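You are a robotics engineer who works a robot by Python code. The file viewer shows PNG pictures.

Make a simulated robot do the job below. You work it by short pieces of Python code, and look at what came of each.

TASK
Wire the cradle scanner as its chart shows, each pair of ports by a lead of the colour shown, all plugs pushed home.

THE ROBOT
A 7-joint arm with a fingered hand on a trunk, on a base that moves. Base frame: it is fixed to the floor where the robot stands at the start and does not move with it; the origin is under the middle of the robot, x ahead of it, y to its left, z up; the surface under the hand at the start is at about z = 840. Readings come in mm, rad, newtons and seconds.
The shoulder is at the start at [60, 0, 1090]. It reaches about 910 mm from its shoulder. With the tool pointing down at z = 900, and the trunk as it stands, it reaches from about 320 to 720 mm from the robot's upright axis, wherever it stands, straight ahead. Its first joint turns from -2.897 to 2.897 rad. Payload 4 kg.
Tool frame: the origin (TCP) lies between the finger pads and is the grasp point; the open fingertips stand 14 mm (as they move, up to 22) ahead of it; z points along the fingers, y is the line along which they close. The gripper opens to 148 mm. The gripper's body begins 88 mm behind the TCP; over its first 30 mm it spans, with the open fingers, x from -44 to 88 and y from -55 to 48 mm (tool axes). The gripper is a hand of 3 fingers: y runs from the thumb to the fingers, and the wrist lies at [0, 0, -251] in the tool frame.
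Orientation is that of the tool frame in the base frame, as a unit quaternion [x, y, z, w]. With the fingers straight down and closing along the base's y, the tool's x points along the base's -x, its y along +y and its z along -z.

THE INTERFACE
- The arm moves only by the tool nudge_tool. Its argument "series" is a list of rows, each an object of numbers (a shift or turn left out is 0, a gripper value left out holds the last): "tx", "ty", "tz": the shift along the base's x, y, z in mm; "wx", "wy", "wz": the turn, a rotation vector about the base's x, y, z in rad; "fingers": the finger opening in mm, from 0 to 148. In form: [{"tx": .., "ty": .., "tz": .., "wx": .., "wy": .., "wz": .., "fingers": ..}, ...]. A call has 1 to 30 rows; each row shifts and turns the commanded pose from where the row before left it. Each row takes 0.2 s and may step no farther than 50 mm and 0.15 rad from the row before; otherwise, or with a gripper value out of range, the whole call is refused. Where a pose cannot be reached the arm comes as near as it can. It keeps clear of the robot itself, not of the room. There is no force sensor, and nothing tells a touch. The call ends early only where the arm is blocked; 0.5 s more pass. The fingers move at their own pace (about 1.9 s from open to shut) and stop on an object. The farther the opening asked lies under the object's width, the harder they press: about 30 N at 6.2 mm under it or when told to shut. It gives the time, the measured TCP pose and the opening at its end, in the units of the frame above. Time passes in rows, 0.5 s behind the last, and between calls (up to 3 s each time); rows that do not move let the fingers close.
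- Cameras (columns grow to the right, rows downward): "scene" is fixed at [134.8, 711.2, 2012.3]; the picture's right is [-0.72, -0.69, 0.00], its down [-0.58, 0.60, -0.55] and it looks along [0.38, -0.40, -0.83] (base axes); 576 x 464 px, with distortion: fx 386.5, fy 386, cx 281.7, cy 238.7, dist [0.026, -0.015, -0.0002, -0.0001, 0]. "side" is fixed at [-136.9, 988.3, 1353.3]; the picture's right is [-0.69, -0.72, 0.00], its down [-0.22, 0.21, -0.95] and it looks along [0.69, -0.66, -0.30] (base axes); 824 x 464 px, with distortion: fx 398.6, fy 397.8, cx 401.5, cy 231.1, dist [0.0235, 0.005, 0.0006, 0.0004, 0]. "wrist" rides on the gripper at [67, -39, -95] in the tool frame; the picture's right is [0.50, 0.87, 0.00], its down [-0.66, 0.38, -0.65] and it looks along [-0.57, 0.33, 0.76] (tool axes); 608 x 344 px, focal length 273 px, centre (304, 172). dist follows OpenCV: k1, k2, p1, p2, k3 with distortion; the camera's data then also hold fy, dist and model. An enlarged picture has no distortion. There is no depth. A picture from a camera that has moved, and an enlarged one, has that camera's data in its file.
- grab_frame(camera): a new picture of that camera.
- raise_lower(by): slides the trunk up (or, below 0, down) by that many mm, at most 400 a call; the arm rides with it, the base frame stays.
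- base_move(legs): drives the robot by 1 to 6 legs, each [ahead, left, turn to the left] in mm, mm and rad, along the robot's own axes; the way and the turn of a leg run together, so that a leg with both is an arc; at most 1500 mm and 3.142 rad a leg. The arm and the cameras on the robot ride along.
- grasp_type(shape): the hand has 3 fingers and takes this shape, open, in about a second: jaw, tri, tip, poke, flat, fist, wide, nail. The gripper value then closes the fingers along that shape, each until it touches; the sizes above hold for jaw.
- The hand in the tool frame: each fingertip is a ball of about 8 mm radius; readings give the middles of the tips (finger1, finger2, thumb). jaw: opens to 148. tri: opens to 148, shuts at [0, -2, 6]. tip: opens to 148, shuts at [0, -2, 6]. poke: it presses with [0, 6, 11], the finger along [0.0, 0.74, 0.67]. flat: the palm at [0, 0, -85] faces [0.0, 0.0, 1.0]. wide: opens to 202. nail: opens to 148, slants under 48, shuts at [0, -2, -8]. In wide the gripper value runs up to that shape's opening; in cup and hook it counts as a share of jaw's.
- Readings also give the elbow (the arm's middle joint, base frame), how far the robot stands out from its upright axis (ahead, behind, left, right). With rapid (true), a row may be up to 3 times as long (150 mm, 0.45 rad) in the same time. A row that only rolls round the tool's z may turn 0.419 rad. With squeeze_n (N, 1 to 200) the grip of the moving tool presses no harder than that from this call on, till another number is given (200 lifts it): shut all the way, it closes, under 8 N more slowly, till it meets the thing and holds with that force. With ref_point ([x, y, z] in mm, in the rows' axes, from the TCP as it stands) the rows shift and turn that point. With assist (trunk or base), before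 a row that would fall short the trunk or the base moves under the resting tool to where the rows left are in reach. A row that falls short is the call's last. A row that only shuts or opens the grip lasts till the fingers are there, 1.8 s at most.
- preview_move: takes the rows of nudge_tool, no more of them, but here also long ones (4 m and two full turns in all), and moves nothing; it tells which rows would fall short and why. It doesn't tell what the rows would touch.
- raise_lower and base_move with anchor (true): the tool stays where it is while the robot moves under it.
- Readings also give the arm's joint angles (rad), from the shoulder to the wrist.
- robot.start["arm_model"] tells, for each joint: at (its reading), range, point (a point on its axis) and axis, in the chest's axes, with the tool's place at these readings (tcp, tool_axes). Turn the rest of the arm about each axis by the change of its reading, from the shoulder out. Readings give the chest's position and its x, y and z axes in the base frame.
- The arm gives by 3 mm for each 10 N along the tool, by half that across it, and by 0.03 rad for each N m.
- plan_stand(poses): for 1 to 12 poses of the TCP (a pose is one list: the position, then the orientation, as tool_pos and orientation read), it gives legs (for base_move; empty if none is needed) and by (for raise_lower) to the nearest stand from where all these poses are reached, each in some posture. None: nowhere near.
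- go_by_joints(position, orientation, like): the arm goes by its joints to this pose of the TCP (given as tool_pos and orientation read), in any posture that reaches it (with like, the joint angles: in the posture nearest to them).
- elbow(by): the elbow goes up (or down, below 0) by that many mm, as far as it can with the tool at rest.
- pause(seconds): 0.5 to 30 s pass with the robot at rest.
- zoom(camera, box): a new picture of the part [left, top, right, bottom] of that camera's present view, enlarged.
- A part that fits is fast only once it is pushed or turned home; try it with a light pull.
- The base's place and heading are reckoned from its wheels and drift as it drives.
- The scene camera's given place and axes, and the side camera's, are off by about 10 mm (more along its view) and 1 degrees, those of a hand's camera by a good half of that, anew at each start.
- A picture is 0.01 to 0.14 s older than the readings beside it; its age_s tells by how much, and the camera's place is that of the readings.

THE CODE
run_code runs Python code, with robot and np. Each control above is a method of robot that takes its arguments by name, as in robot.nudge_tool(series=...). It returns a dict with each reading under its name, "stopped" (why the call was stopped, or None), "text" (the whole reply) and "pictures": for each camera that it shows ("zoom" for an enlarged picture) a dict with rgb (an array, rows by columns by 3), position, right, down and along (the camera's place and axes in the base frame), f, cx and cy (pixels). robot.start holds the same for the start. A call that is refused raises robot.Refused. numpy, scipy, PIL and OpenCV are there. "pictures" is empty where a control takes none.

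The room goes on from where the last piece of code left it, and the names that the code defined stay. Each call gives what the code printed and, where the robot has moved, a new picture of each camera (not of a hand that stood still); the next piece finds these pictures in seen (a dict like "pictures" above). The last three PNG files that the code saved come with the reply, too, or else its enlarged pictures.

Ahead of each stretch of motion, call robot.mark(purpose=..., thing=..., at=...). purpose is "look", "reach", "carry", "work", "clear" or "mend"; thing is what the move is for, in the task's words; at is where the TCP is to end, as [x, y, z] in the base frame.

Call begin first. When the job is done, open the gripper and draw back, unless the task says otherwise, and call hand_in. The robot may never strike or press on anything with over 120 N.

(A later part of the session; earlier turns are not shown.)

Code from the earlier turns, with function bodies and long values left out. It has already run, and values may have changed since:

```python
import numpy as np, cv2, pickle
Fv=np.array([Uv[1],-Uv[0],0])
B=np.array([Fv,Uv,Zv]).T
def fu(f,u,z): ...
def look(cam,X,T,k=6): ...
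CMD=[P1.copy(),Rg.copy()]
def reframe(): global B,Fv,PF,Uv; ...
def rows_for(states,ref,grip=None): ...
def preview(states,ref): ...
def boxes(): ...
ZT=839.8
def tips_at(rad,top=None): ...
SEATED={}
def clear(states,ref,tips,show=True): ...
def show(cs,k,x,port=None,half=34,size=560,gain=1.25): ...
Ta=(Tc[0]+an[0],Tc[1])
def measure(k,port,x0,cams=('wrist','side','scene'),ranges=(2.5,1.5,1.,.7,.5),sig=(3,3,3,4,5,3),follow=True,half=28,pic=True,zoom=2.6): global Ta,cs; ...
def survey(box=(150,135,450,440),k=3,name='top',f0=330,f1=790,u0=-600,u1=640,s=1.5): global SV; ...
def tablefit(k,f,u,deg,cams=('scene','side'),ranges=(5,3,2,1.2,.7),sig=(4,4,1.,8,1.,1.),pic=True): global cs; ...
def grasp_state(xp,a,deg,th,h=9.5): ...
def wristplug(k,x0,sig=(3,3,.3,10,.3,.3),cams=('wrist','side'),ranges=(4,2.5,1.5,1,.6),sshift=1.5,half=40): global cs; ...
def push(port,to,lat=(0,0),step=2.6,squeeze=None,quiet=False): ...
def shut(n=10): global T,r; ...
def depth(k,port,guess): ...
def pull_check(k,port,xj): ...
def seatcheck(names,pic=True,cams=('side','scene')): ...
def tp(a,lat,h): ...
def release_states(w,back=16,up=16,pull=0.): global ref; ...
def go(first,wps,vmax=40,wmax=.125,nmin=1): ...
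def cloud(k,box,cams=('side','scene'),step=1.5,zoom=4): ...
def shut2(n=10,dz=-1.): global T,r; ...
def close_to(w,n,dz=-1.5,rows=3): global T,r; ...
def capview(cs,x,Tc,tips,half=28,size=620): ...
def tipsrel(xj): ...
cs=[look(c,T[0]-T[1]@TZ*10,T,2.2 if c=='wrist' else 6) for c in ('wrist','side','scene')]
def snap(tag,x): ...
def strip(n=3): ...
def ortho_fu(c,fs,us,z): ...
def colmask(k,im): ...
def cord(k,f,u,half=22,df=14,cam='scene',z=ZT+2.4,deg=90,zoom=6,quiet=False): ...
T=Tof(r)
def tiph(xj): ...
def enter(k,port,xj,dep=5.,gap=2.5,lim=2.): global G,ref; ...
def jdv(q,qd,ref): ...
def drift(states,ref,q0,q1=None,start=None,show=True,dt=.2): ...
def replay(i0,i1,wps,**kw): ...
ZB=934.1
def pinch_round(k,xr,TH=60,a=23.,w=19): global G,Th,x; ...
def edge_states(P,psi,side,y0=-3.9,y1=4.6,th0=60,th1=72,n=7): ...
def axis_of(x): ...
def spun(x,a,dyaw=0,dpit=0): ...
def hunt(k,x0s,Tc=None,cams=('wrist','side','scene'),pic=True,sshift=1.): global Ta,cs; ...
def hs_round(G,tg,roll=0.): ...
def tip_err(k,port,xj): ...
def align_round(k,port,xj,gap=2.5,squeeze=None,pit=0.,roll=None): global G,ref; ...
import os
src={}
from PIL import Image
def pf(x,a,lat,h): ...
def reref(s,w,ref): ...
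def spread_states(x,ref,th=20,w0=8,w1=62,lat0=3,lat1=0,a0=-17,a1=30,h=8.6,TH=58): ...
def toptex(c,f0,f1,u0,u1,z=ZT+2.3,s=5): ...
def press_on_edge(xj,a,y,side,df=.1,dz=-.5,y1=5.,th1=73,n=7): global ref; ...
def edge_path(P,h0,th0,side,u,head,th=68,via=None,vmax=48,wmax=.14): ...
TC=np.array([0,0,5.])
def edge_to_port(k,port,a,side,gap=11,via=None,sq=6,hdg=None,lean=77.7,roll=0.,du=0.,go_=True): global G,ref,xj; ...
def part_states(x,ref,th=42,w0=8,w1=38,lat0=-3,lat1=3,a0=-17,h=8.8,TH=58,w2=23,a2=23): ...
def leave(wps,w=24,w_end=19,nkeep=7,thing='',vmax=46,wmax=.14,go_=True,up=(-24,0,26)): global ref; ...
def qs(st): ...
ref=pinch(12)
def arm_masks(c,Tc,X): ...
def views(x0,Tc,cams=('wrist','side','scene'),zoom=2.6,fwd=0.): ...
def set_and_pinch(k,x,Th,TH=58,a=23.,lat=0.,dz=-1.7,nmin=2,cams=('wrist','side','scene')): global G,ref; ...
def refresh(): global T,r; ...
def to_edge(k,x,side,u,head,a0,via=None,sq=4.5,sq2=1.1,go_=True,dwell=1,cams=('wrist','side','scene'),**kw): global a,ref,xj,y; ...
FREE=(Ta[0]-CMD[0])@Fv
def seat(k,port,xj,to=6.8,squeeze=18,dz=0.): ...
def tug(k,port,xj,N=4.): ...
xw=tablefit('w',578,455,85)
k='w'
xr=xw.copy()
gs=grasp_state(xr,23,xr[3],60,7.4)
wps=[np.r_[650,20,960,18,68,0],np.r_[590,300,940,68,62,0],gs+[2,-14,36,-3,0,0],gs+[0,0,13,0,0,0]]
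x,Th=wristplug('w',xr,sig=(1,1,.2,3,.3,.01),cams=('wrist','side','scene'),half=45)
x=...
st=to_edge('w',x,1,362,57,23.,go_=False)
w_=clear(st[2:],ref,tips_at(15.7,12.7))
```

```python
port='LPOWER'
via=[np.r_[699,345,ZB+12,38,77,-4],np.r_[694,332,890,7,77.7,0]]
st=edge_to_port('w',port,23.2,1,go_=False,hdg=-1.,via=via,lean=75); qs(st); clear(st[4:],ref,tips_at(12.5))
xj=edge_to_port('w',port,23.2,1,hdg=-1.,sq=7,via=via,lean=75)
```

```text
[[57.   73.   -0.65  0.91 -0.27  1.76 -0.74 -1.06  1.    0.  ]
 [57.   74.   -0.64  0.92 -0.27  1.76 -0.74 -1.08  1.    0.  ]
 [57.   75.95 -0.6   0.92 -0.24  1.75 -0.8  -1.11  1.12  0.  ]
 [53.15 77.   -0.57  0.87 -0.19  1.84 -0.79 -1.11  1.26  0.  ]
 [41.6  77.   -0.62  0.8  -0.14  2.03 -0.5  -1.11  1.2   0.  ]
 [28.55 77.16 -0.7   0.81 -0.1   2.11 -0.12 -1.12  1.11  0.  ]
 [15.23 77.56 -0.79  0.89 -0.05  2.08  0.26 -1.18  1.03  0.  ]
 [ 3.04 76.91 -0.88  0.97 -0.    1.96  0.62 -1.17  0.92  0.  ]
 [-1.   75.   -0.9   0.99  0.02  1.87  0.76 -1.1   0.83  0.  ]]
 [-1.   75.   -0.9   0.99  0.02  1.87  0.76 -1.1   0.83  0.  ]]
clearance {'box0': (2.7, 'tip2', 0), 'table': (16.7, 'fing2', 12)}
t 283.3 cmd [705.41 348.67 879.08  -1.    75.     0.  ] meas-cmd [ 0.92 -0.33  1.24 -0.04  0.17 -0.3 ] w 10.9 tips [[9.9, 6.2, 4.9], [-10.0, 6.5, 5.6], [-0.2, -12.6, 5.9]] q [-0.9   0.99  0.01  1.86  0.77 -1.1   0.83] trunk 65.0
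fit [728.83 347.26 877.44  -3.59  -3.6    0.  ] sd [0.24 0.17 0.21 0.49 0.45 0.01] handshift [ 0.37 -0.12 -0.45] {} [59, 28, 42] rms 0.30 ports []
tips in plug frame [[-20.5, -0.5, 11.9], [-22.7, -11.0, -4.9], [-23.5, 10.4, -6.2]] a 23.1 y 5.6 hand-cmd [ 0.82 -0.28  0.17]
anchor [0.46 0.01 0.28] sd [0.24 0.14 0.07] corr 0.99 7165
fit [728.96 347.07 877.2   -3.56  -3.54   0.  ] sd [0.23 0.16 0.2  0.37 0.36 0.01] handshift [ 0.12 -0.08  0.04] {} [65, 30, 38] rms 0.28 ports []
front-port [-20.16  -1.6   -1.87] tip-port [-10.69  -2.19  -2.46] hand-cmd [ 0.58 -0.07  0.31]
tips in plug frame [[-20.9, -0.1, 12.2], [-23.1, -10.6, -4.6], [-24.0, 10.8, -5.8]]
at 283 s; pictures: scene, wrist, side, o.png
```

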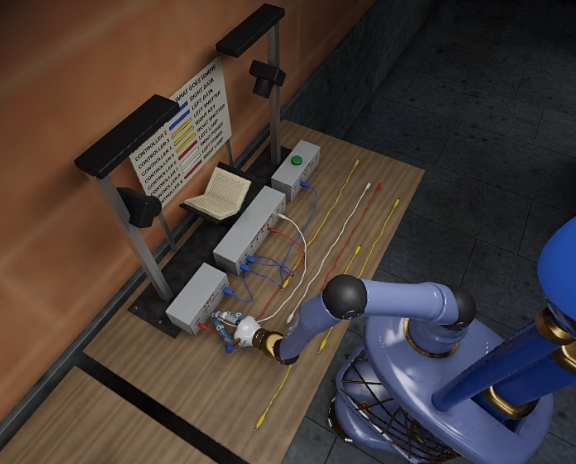

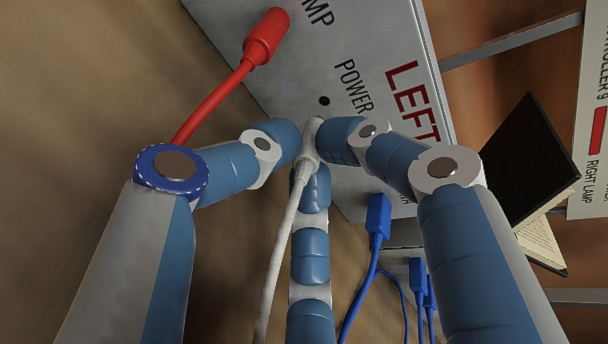

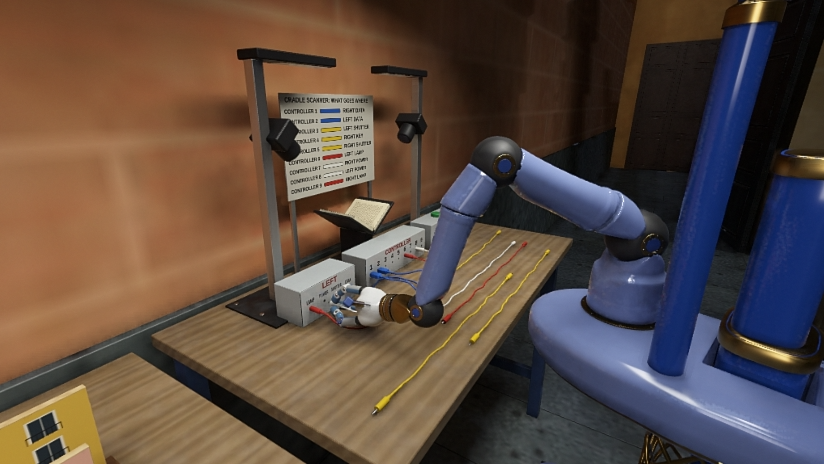

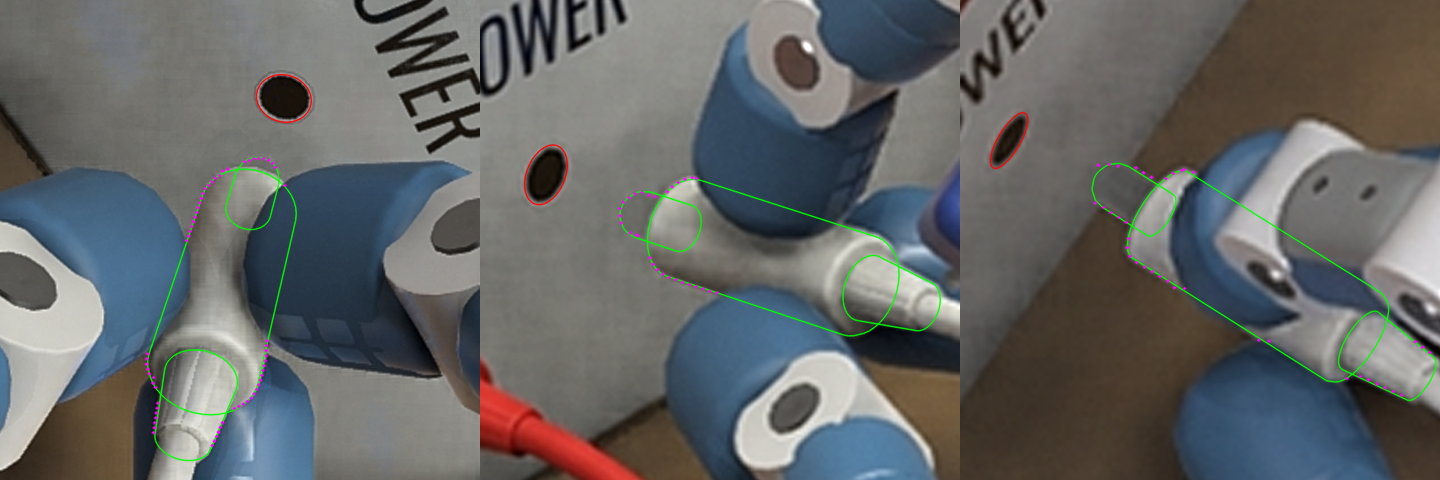

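```python
lib='''
def finish(k,port,xj,squeeze=14,to=6.8,tol=1.6,roll=None):
    global FREE
    xj=align_round(k,port,xj,squeeze=squeeze,roll=roll); FREE=(Ta[0]-CMD[0])@Fv; e=tip_err(k,port,xj); os.replace('o.png','o1.png')
    if np.abs(e[1:]).max()>tol or np.abs(xj[3:5]).max()>3.5 or e[0]>-1.3: print('look first',e); return xj
    xj=seat(k,port,xj,to=to); os.replace('o.png','o2.png')
    if xj[0]-PF[port][0]>-.4: xj=tug(k,port,xj)
    return xj
'''
open('lib32.py','w').write(lib); exec(lib,globals())
xj=finish('w',port,xj)
```

```text
t 284.6 cmd [737.11 348.67 879.08   2.55  78.55   0.  ] meas-cmd [-0.7  -0.65 -0.62  0.04 -0.07 -0.09] w 11.0 tips [[9.5, 5.9, 4.8], [-8.8, 5.9, 4.5], [-0.1, -12.5, 5.2]] q [-0.89  1.02 -0.01  1.87  0.64 -1.16  0.9 ] trunk 65.0
anchor [-0.22  0.21  0.  ] sd [0.26 0.14 0.06] corr 0.99 5288
fit [736.06 349.17 878.08   1.37  -1.46  -0.  ] sd [0.22 0.16 0.19 0.37 0.37 0.01] handshift [ 0.04 -0.39 -0.12] {} [57, 36, 42] rms 0.33 ports []
front-port [-13.05   0.5   -1.  ] tip-port [-3.56  0.72 -1.24] hand-cmd [-0.18 -0.17 -0.12]
tips in plug frame [[-21.1, -0.3, 11.7], [-23.9, -9.5, -3.8], [-24.0, 10.8, -5.6]]
t 286.6 cmd [755.91 348.52 879.24   2.55  78.55   0.  ] meas-cmd [-5.57 -0.51  0.36  0.18 -0.2  -0.08] w 10.5 tips [[8.9, 4.0, 4.6], [-9.3, 6.4, 4.6], [-0.1, -12.5, 5.2]] q [-0.87  1.03 -0.02  1.82  0.63 -1.12  0.88] trunk 65.0
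anchor [-0.31  1.03 -0.15] sd [0.15 0.09 0.06] corr 0.99 3106
fit [748.18 349.3  880.06  -0.18  -0.56   0.  ] sd [0.34 0.22 0.33 0.52 0.61 0.01] handshift [ 0.06 -0.43  0.2 ] {} [53, 18, 26] rms 0.36 ports []
front-port [-0.93  0.63  0.98] tip-port [8.57 0.6  0.89] hand-cmd [-5.8   0.6   0.05]
tips in plug frame [[-19.3, 0.5, 10.0], [-21.5, -10.8, -4.2], [-22.3, 10.1, -5.9]]
at 287 s; pictures: scene, wrist, side, o1.png, o2.png
```

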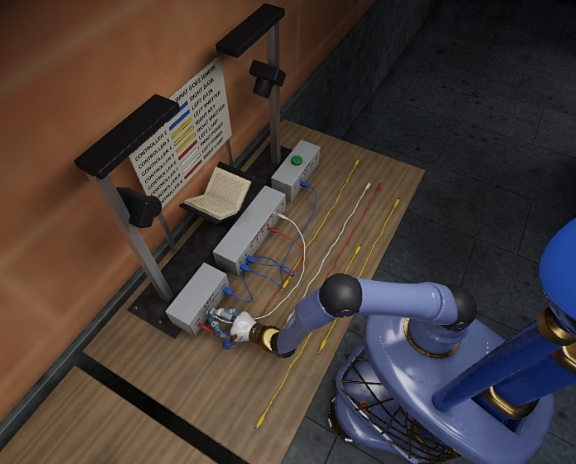

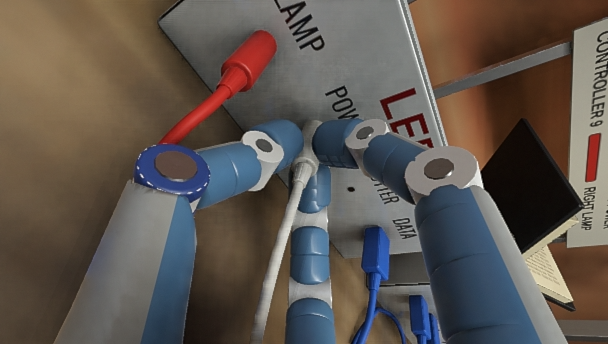

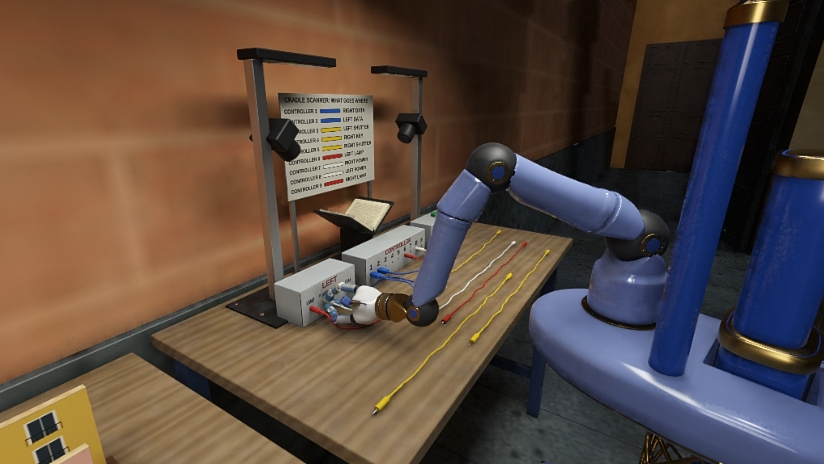

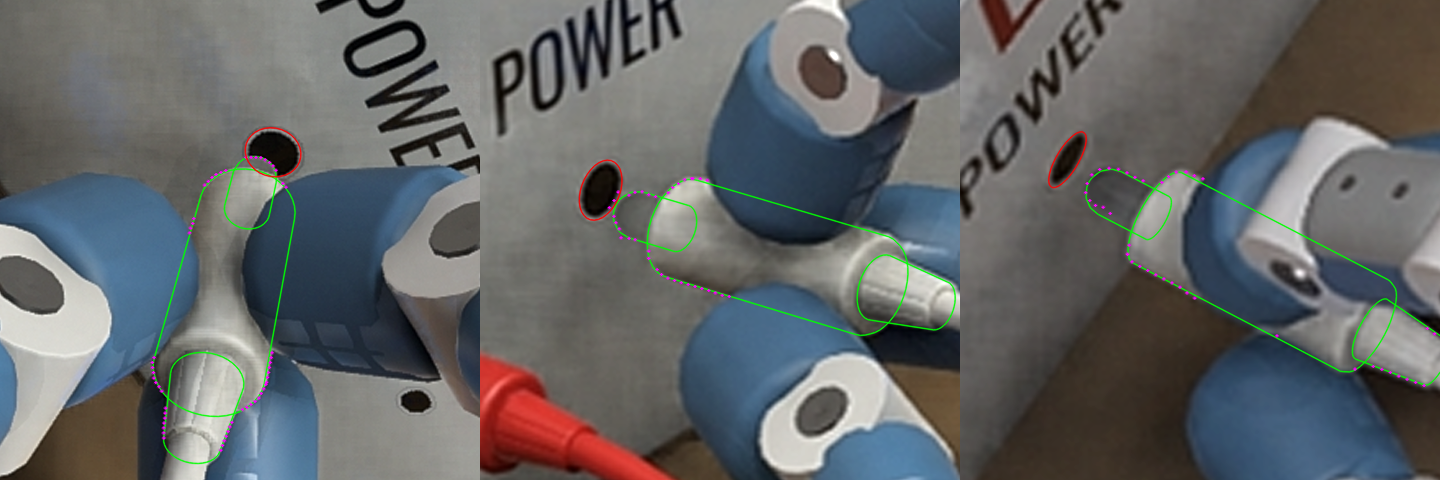

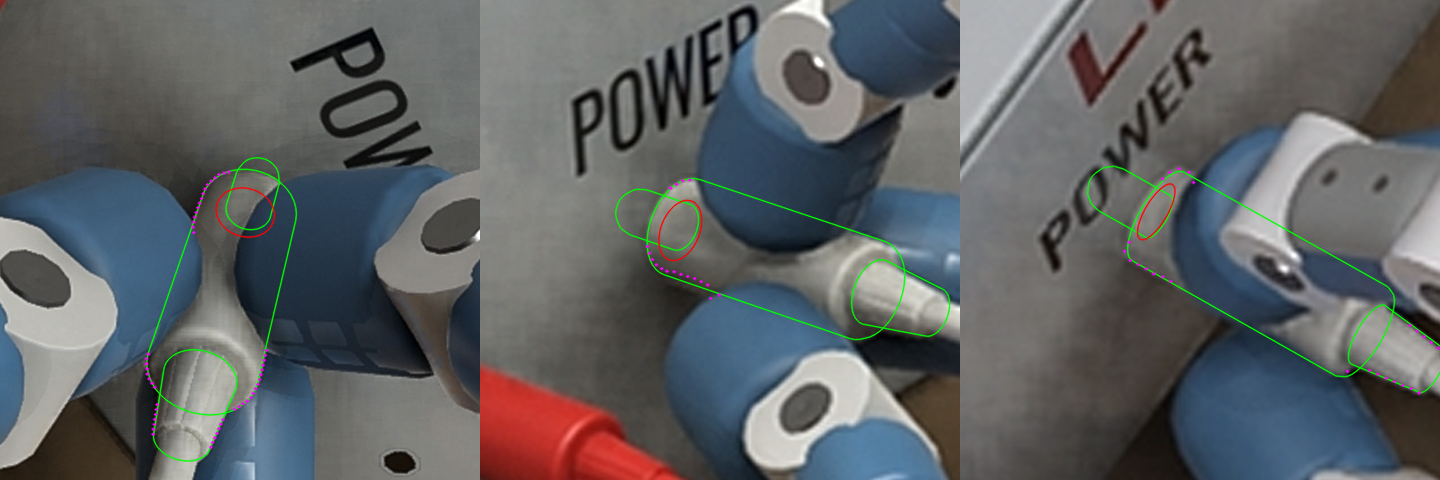

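```python
lib='''
def depth(k,port,guess,lat=.15):
    return measure(k,port,np.r_[PF[port]-[guess,0,0],0,0,0],follow=False,sig=(3,lat,lat,3,3,2 if k=='b' else .01))
'''
open('lib33.py','w').write(lib); exec(lib,globals())
xj=depth('w',port,.2); tipsrel(xj); show(cs,k,xj,port,half=22,size=620,gain=1.4)
```

```text
anchor [-0.31  1.03 -0.15] sd [0.15 0.09 0.06] corr 0.99 3106
fit [748.81 348.7  879.06  -0.75  -1.29   0.  ] sd [0.31 0.12 0.14 0.53 0.63 0.01] handshift [ 0.08 -0.17  0.08] {} [51, 15, 25] rms 0.37 ports []
front-port [-0.3   0.03 -0.01] tip-port [ 9.19 -0.09 -0.23] hand-cmd [-5.79  0.87 -0.07]
tips in plug frame [[-20.0, 1.2, 10.6], [-22.0, -10.2, -3.7], [-22.9, 10.7, -5.3]]
at 287 s; pictures: o.png
```

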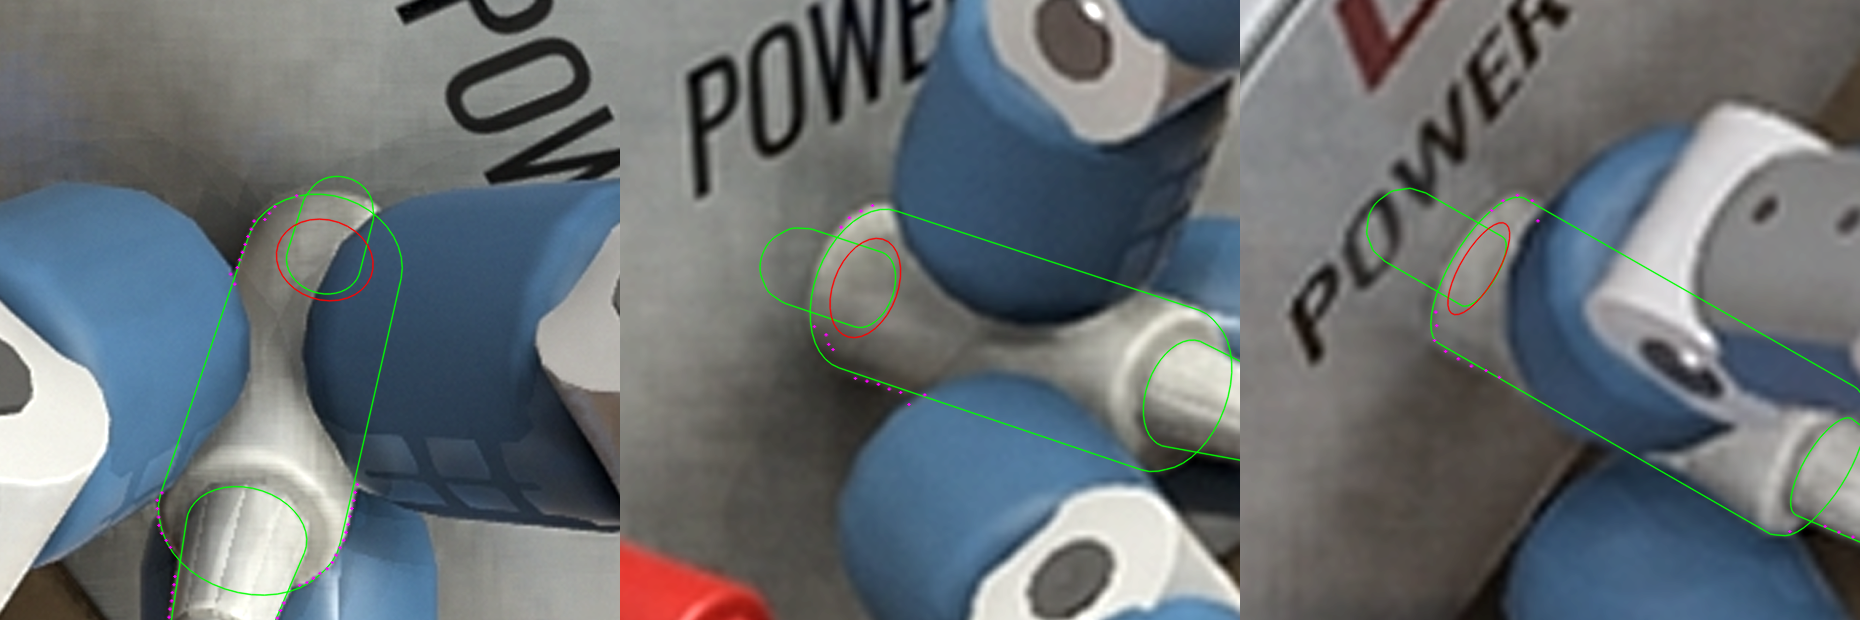

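```python
push(port,8.4,squeeze=21); xj=depth('w',port,.2); tipsrel(xj)
```

```text
t 287.2 cmd [757.51 348.52 879.24   2.55  78.55   0.  ] meas-cmd [-6.64 -0.39  0.26  0.3  -0.41 -0.19] w 11.3 tips [[8.9, 4.0, 4.6], [-8.8, 4.6, 4.1], [-0.5, -10.3, 5.9]] q [-0.87  1.03 -0.02  1.82  0.63 -1.11  0.88] trunk 65.0
anchor [-0.54  1.    0.03] sd [0.15 0.09 0.06] corr 0.99 3096
fit [748.78 348.75 879.07   0.08  -0.98   0.  ] sd [0.34 0.12 0.14 0.62 0.71 0.01] handshift [-0.   -0.34 -0.05] {} [45, 12, 21] rms 0.38 ports []
front-port [-0.33  0.08 -0.01] tip-port [ 9.17  0.09 -0.17] hand-cmd [-7.16  0.65 -0.02]
tips in plug frame [[-19.7, 1.2, 10.8], [-22.6, -8.4, -3.9], [-21.7, 8.7, -4.5]]
at 287 s; pictures: scene, wrist, side, o.png
```

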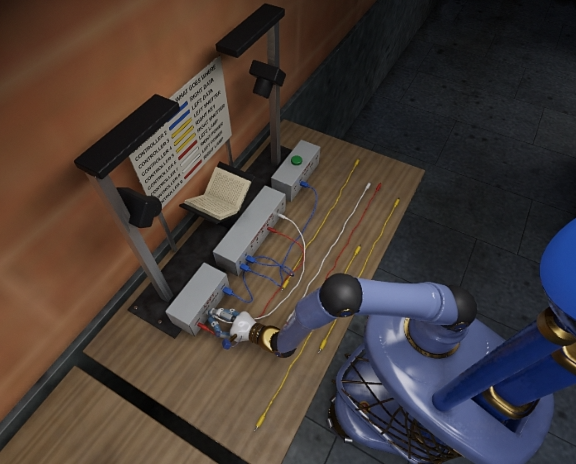

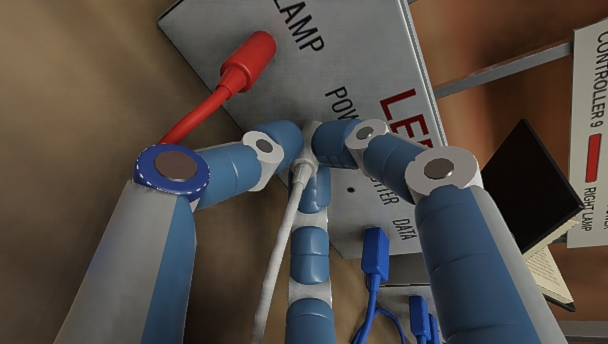

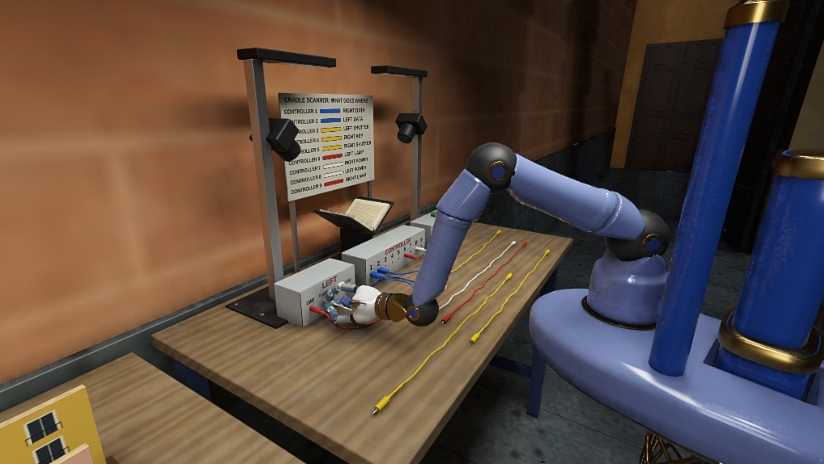

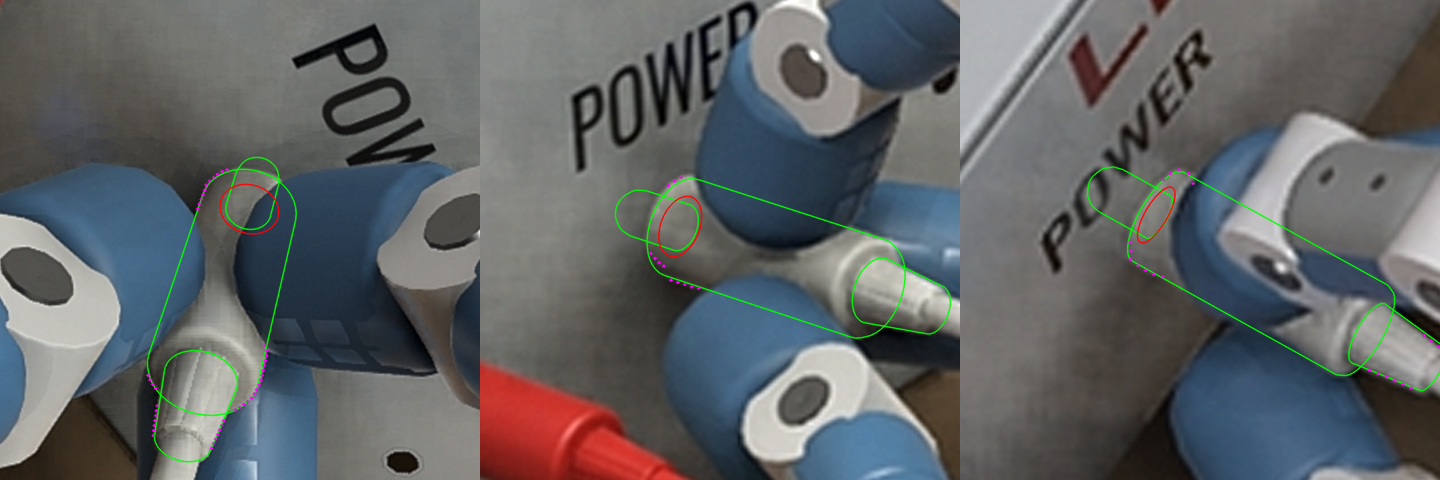

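```python
xj=tug('w',port,xj)
survey()
xy=tablefit('y',612,-540,-87,pic=False); print(xy)
```

```text
t 288.3 cmd [748.44 348.52 879.24   2.55  78.55   0.  ] meas-cmd [ 1.2  -2.26  0.72  0.04 -0.07 -0.09] w 10.7 tips [[8.9, 5.1, 4.6], [-8.7, 5.7, 4.8], [-0.9, -12.6, 4.6]] q [-0.87  1.03 -0.01  1.83  0.63 -1.13  0.89] trunk 65.0
anchor [-0.34  0.56 -0.26] sd [0.18 0.1  0.06] corr 0.99 3466
fit [748.76 348.68 879.08  -0.05  -1.06   0.  ] sd [0.31 0.12 0.13 0.61 0.66 0.01] handshift [ 0.04 -0.17  0.05] {} [47, 19, 26] rms 0.37 ports []
front-port [-0.36  0.01  0.01] tip-port [ 9.14 -0.   -0.17] hand-cmd [ 0.9   0.39 -0.21]
tips in plug frame [[-20.6, -0.0, 11.1], [-22.7, -9.5, -3.6], [-24.2, 10.2, -6.0]]
pull N 3.6
fit [ 610.65 -537.38  845.06  -86.98   -0.18   -0.02] sd [0.23 0.65 0.4  0.55 0.82 1.  ] handshift [0. 0. 0.] {} [59, 34] rms 0.24 ports []
[ 610.65 -537.38  845.06  -86.98   -0.18   -0.02]
at 288 s; pictures: scene, wrist, side, o.png, top.png
```

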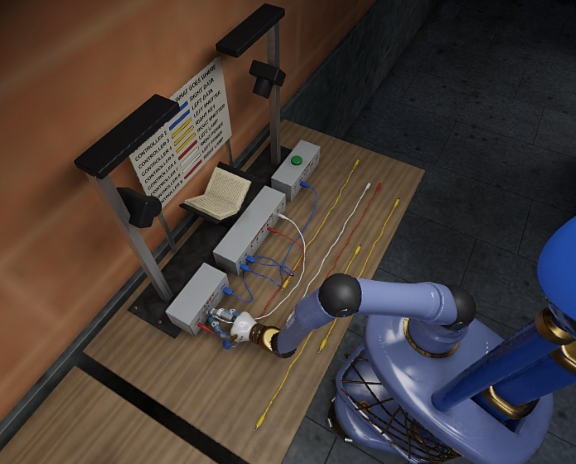

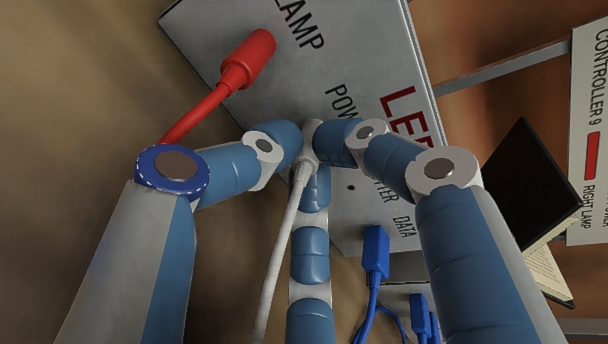

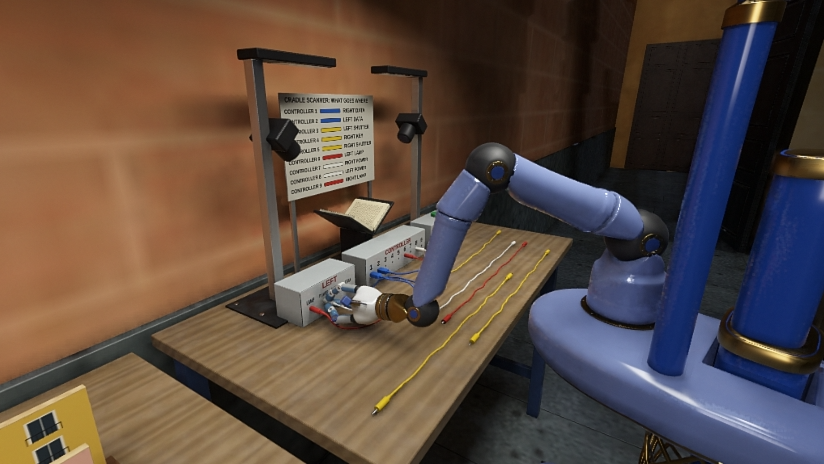

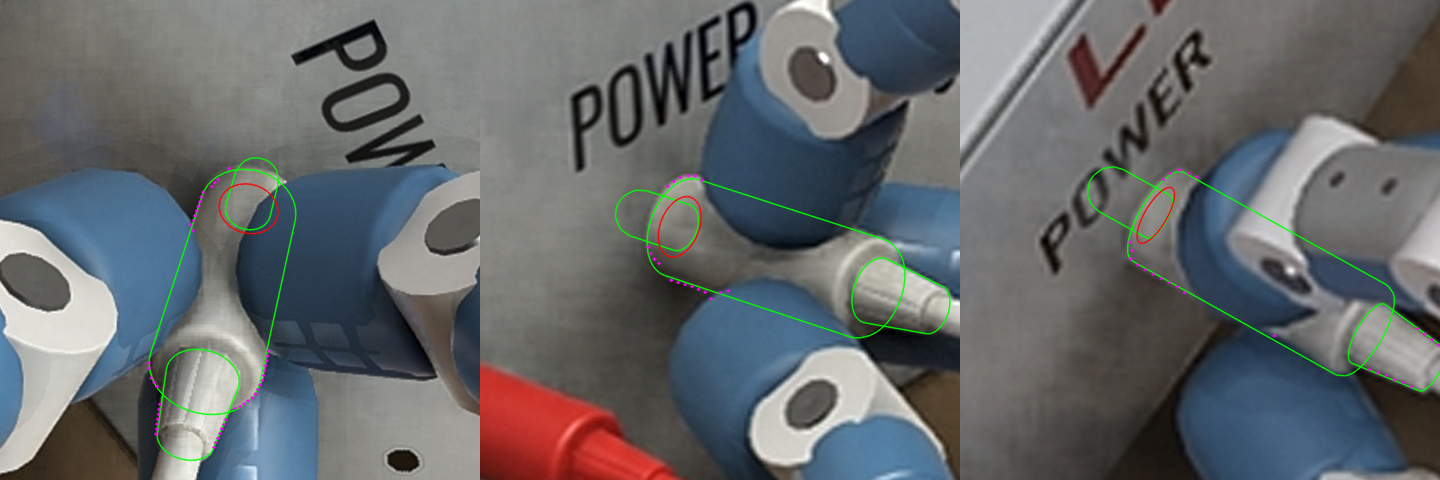

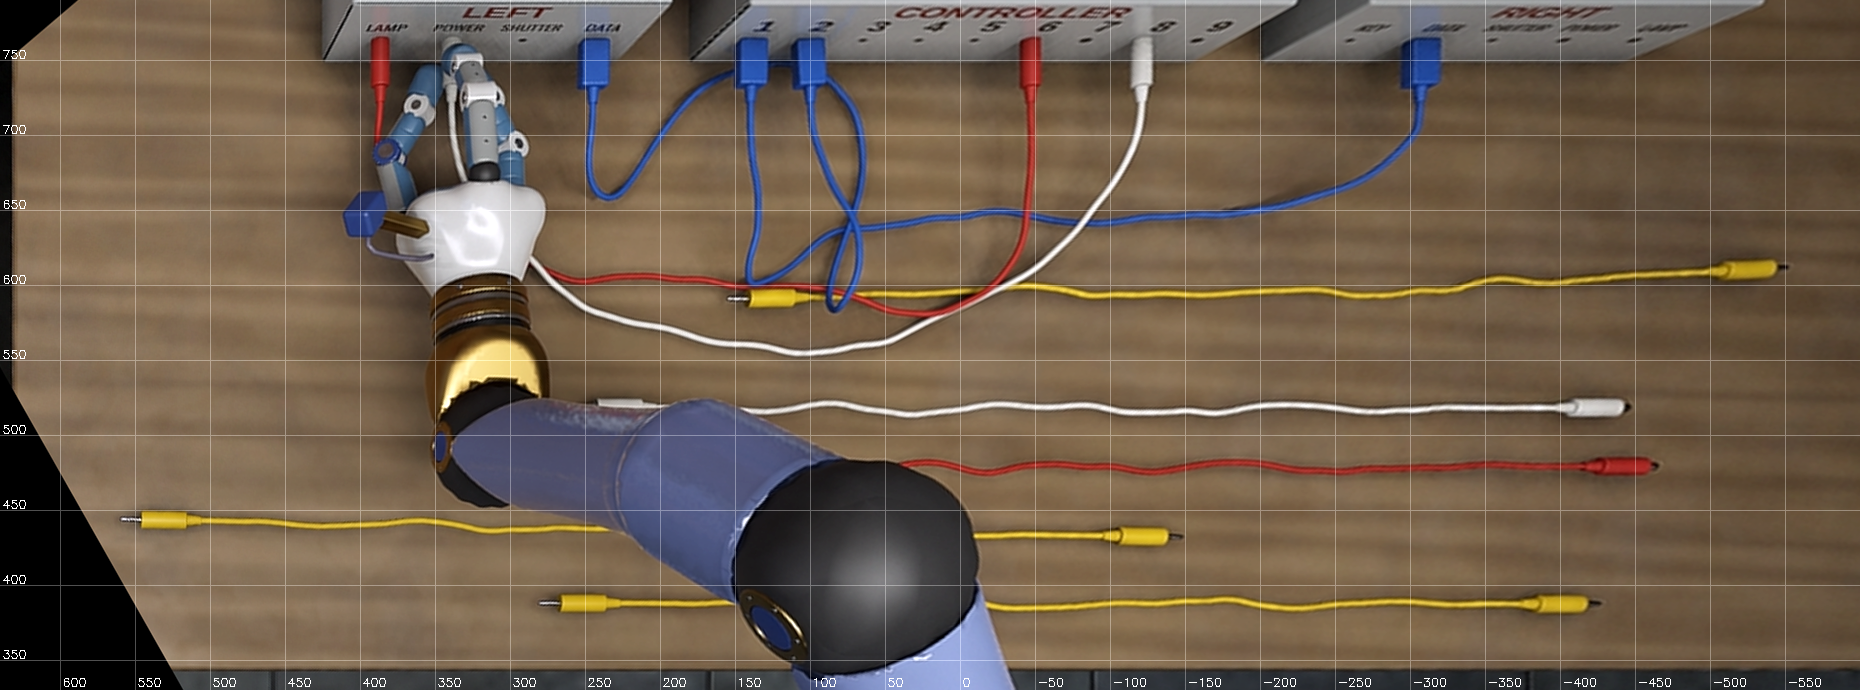

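```python
SEATED['LPOWER']='w'
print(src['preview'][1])
def prev(wps,rf=TC):
    rows,_=rows_for(wps,rf); o=robot.preview_move(series=rows); print(o['text'][:700])
prev([np.r_[620,100,980,-20,70,0],np.r_[610,-200,960,-70,62,0],np.r_[609,-514,850,-87,60,0],np.r_[749,-415,945,-59,70,20],np.r_[620,-600,940,-85,78,0],np.r_[610,-640,940,-88,80,0],np.r_[610,-680,940,-88,80,0],np.r_[610,-720,940,-88,80,0]])
c=look('scene',fu(600,-600,ZT),T,4)
Image.fromarray(toptex(c,420,900,-760,-380,z=ZT,s=2)).save('z.png')
```

```text
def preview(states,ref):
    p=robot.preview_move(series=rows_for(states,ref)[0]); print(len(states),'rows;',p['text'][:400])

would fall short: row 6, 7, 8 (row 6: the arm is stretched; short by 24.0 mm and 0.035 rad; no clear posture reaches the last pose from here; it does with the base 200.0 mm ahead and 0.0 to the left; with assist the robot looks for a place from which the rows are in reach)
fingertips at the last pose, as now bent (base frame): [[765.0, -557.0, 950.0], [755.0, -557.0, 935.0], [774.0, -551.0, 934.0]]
at 288 s; pictures: scene, wrist, side, z.png
```

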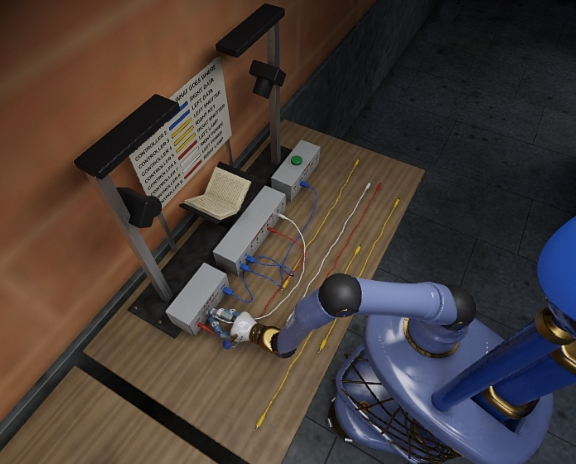

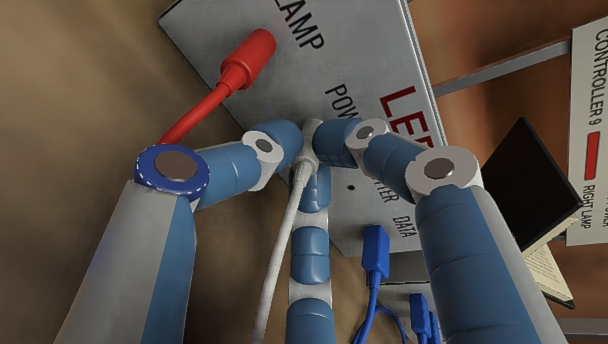

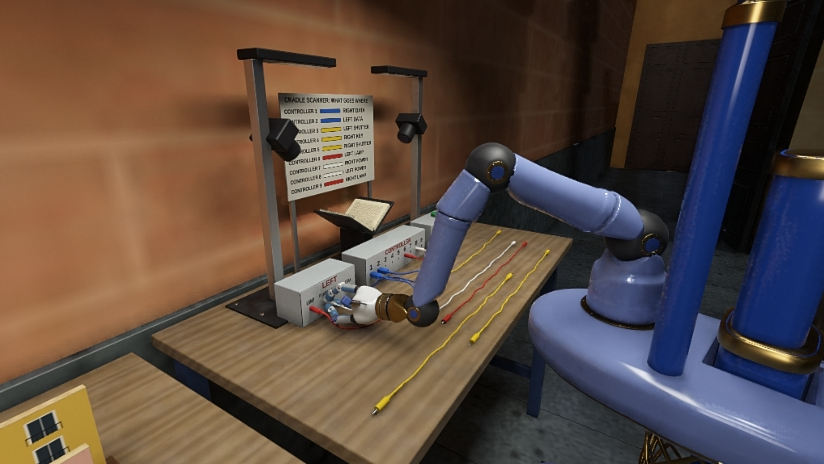

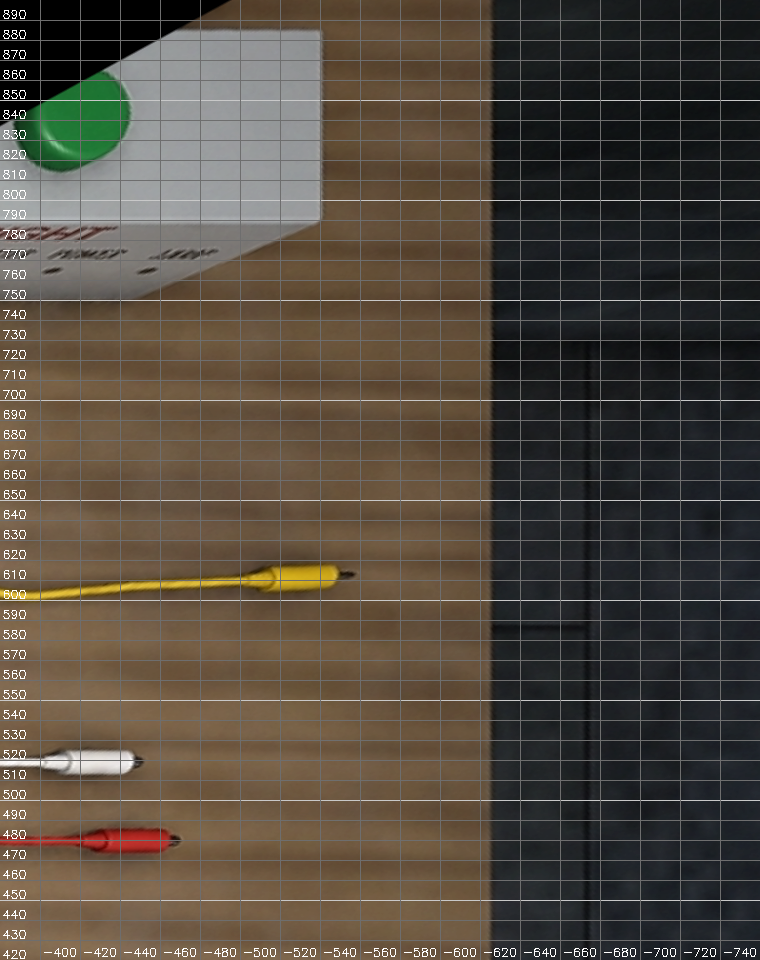

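```python
k='y'; xr=xy.copy(); xr[2]=ZT+5.8; xr[4:]=0
gs=grasp_state(xr,23,xr[3],60,7.4)
wps=[np.r_[640,230,975,-10,70,0],np.r_[600,-60,975,-50,64,0],np.r_[603,-380,930,-80,60,0],gs+[-1,14,36,2,0,0],gs+[0,0,13,0,0,0]]
st=leave(wps,go_=False,vmax=49); print(len(st)); qs(st); clear(st[3:],ref,tips_at(19)); preview(st,ref)
```

```text
25
[[  2.55  78.55  -0.87   1.03  -0.01   1.83   0.63  -1.13   0.89   0.  ]
 [  2.37  74.89  -0.89   0.87   0.01   1.97   0.69  -1.07   0.85   0.  ]
 [ -9.1   70.25  -0.84   0.52  -0.01   2.28   0.87  -0.99   0.78   0.  ]
 [-28.49  66.75  -0.74   0.44  -0.1    2.39   1.05  -0.95   0.77   0.  ]
 [-48.13  64.25  -0.57   0.44  -0.23   2.34   1.17  -0.85   0.7    0.  ]
 [-63.63  61.98  -0.36   0.55  -0.36   2.13   1.26  -0.69   0.6    0.  ]
 [-76.46  60.23  -0.13   0.77  -0.43   1.79   1.49  -0.54   0.38   0.  ]
 [-83.09  60.     0.17   1.04  -0.37   1.33   1.76  -0.49   0.05   0.  ]
 [-86.98  60.     0.31   1.26  -0.28   0.99   1.9   -0.58  -0.14   0.  ]]
 [-86.98  60.     0.31   1.26  -0.28   0.99   1.9   -0.58  -0.14   0.  ]]
clearance {'table': (10.9, 'dist1', 21)}
25 rows; every row is in reach
fingertips at the last pose, as now bent (base frame): [[718.0, -364.0, 877.0], [706.0, -359.0, 864.0], [725.0, -353.0, 863.0]]
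at 288 s; pictures: scene, wrist, side
```

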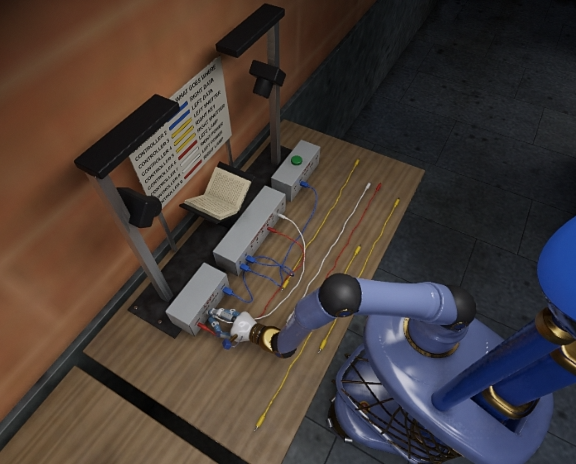

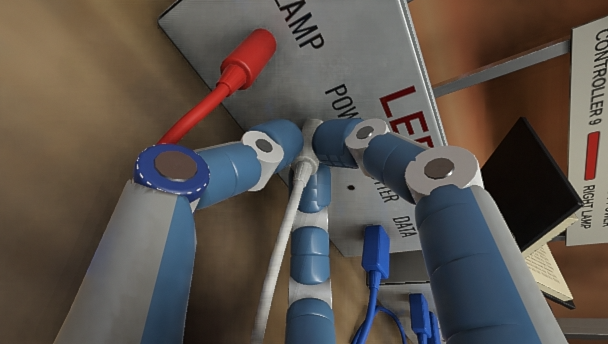

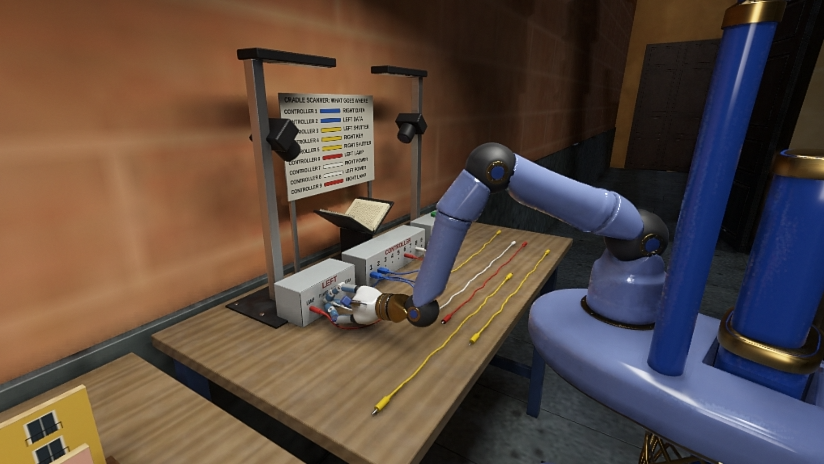

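```python
st=leave(wps,thing='yellow plug',vmax=49)
x,Th=wristplug('y',xr,sig=(1,1,.2,3,.3,.01),cams=('wrist','side','scene'),half=45); os.replace('o.png','o1.png')
if np.abs(x[:2]-xr[:2]).max()<2 and np.abs(B.T@(Th[0]-CMD[0])).max()<3.5:
    x=set_and_pinch('y',x,Th,TH=60,nmin=4)
```

```text
t 294.4 cmd [ 609.44 -514.41  860.2   -86.98   60.      0.  ] meas-cmd [ 0.31 -1.3  -1.88  0.18 -0.13 -0.05] w 19.2 tips [[14.8, 7.4, 5.7], [-15.2, 9.4, 6.5], [-0.5, -17.7, 5.8]] q [ 0.32  1.26 -0.25  0.98  1.88 -0.58 -0.14] trunk 65.0
fit [ 610.08 -537.14  845.57  -87.1    -0.04   -0.  ] sd [0.31 0.77 0.19 0.25 0.27 0.01] handshift [ 0.71  0.01 -0.76] {} [111, 25, 2] rms 0.31 ports []
hand-cmd [ 0.87 -0.65 -1.7 ] tips in plug frame [[-9.7, 2.4, 34.9], [-21.4, -14.4, 12.9], [-22.6, 16.4, 12.5]]
t 296.1 cmd [ 608.22 -513.65  846.86  -87.1    60.      0.  ] meas-cmd [ 1.46 -0.21 -0.64  0.25 -0.05 -0.11] w 16.6 tips [[9.8, 5.5, 4.4], [-11.4, 8.2, 5.6], [0.6, -14.0, 4.4]] q [ 0.32  1.28 -0.26  0.98  1.86 -0.58 -0.11] trunk 65.0
fit [ 609.02 -536.81  845.44  -88.31   -0.49   -0.  ] sd [0.67 0.96 0.41 0.5  0.65 0.01] handshift [-0.09  0.08 -0.19] {} [92, 6, 0] rms 0.30 ports []
change [-1.07  0.33 -0.16 -1.22 -0.49 -0.  ] tips in plug frame [[-14.7, 0.9, 18.9], [-21.7, -12.2, 3.5], [-23.7, 12.9, 3.5]]
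at 296 s; pictures: scene, wrist, side, o1.png, o.png
```

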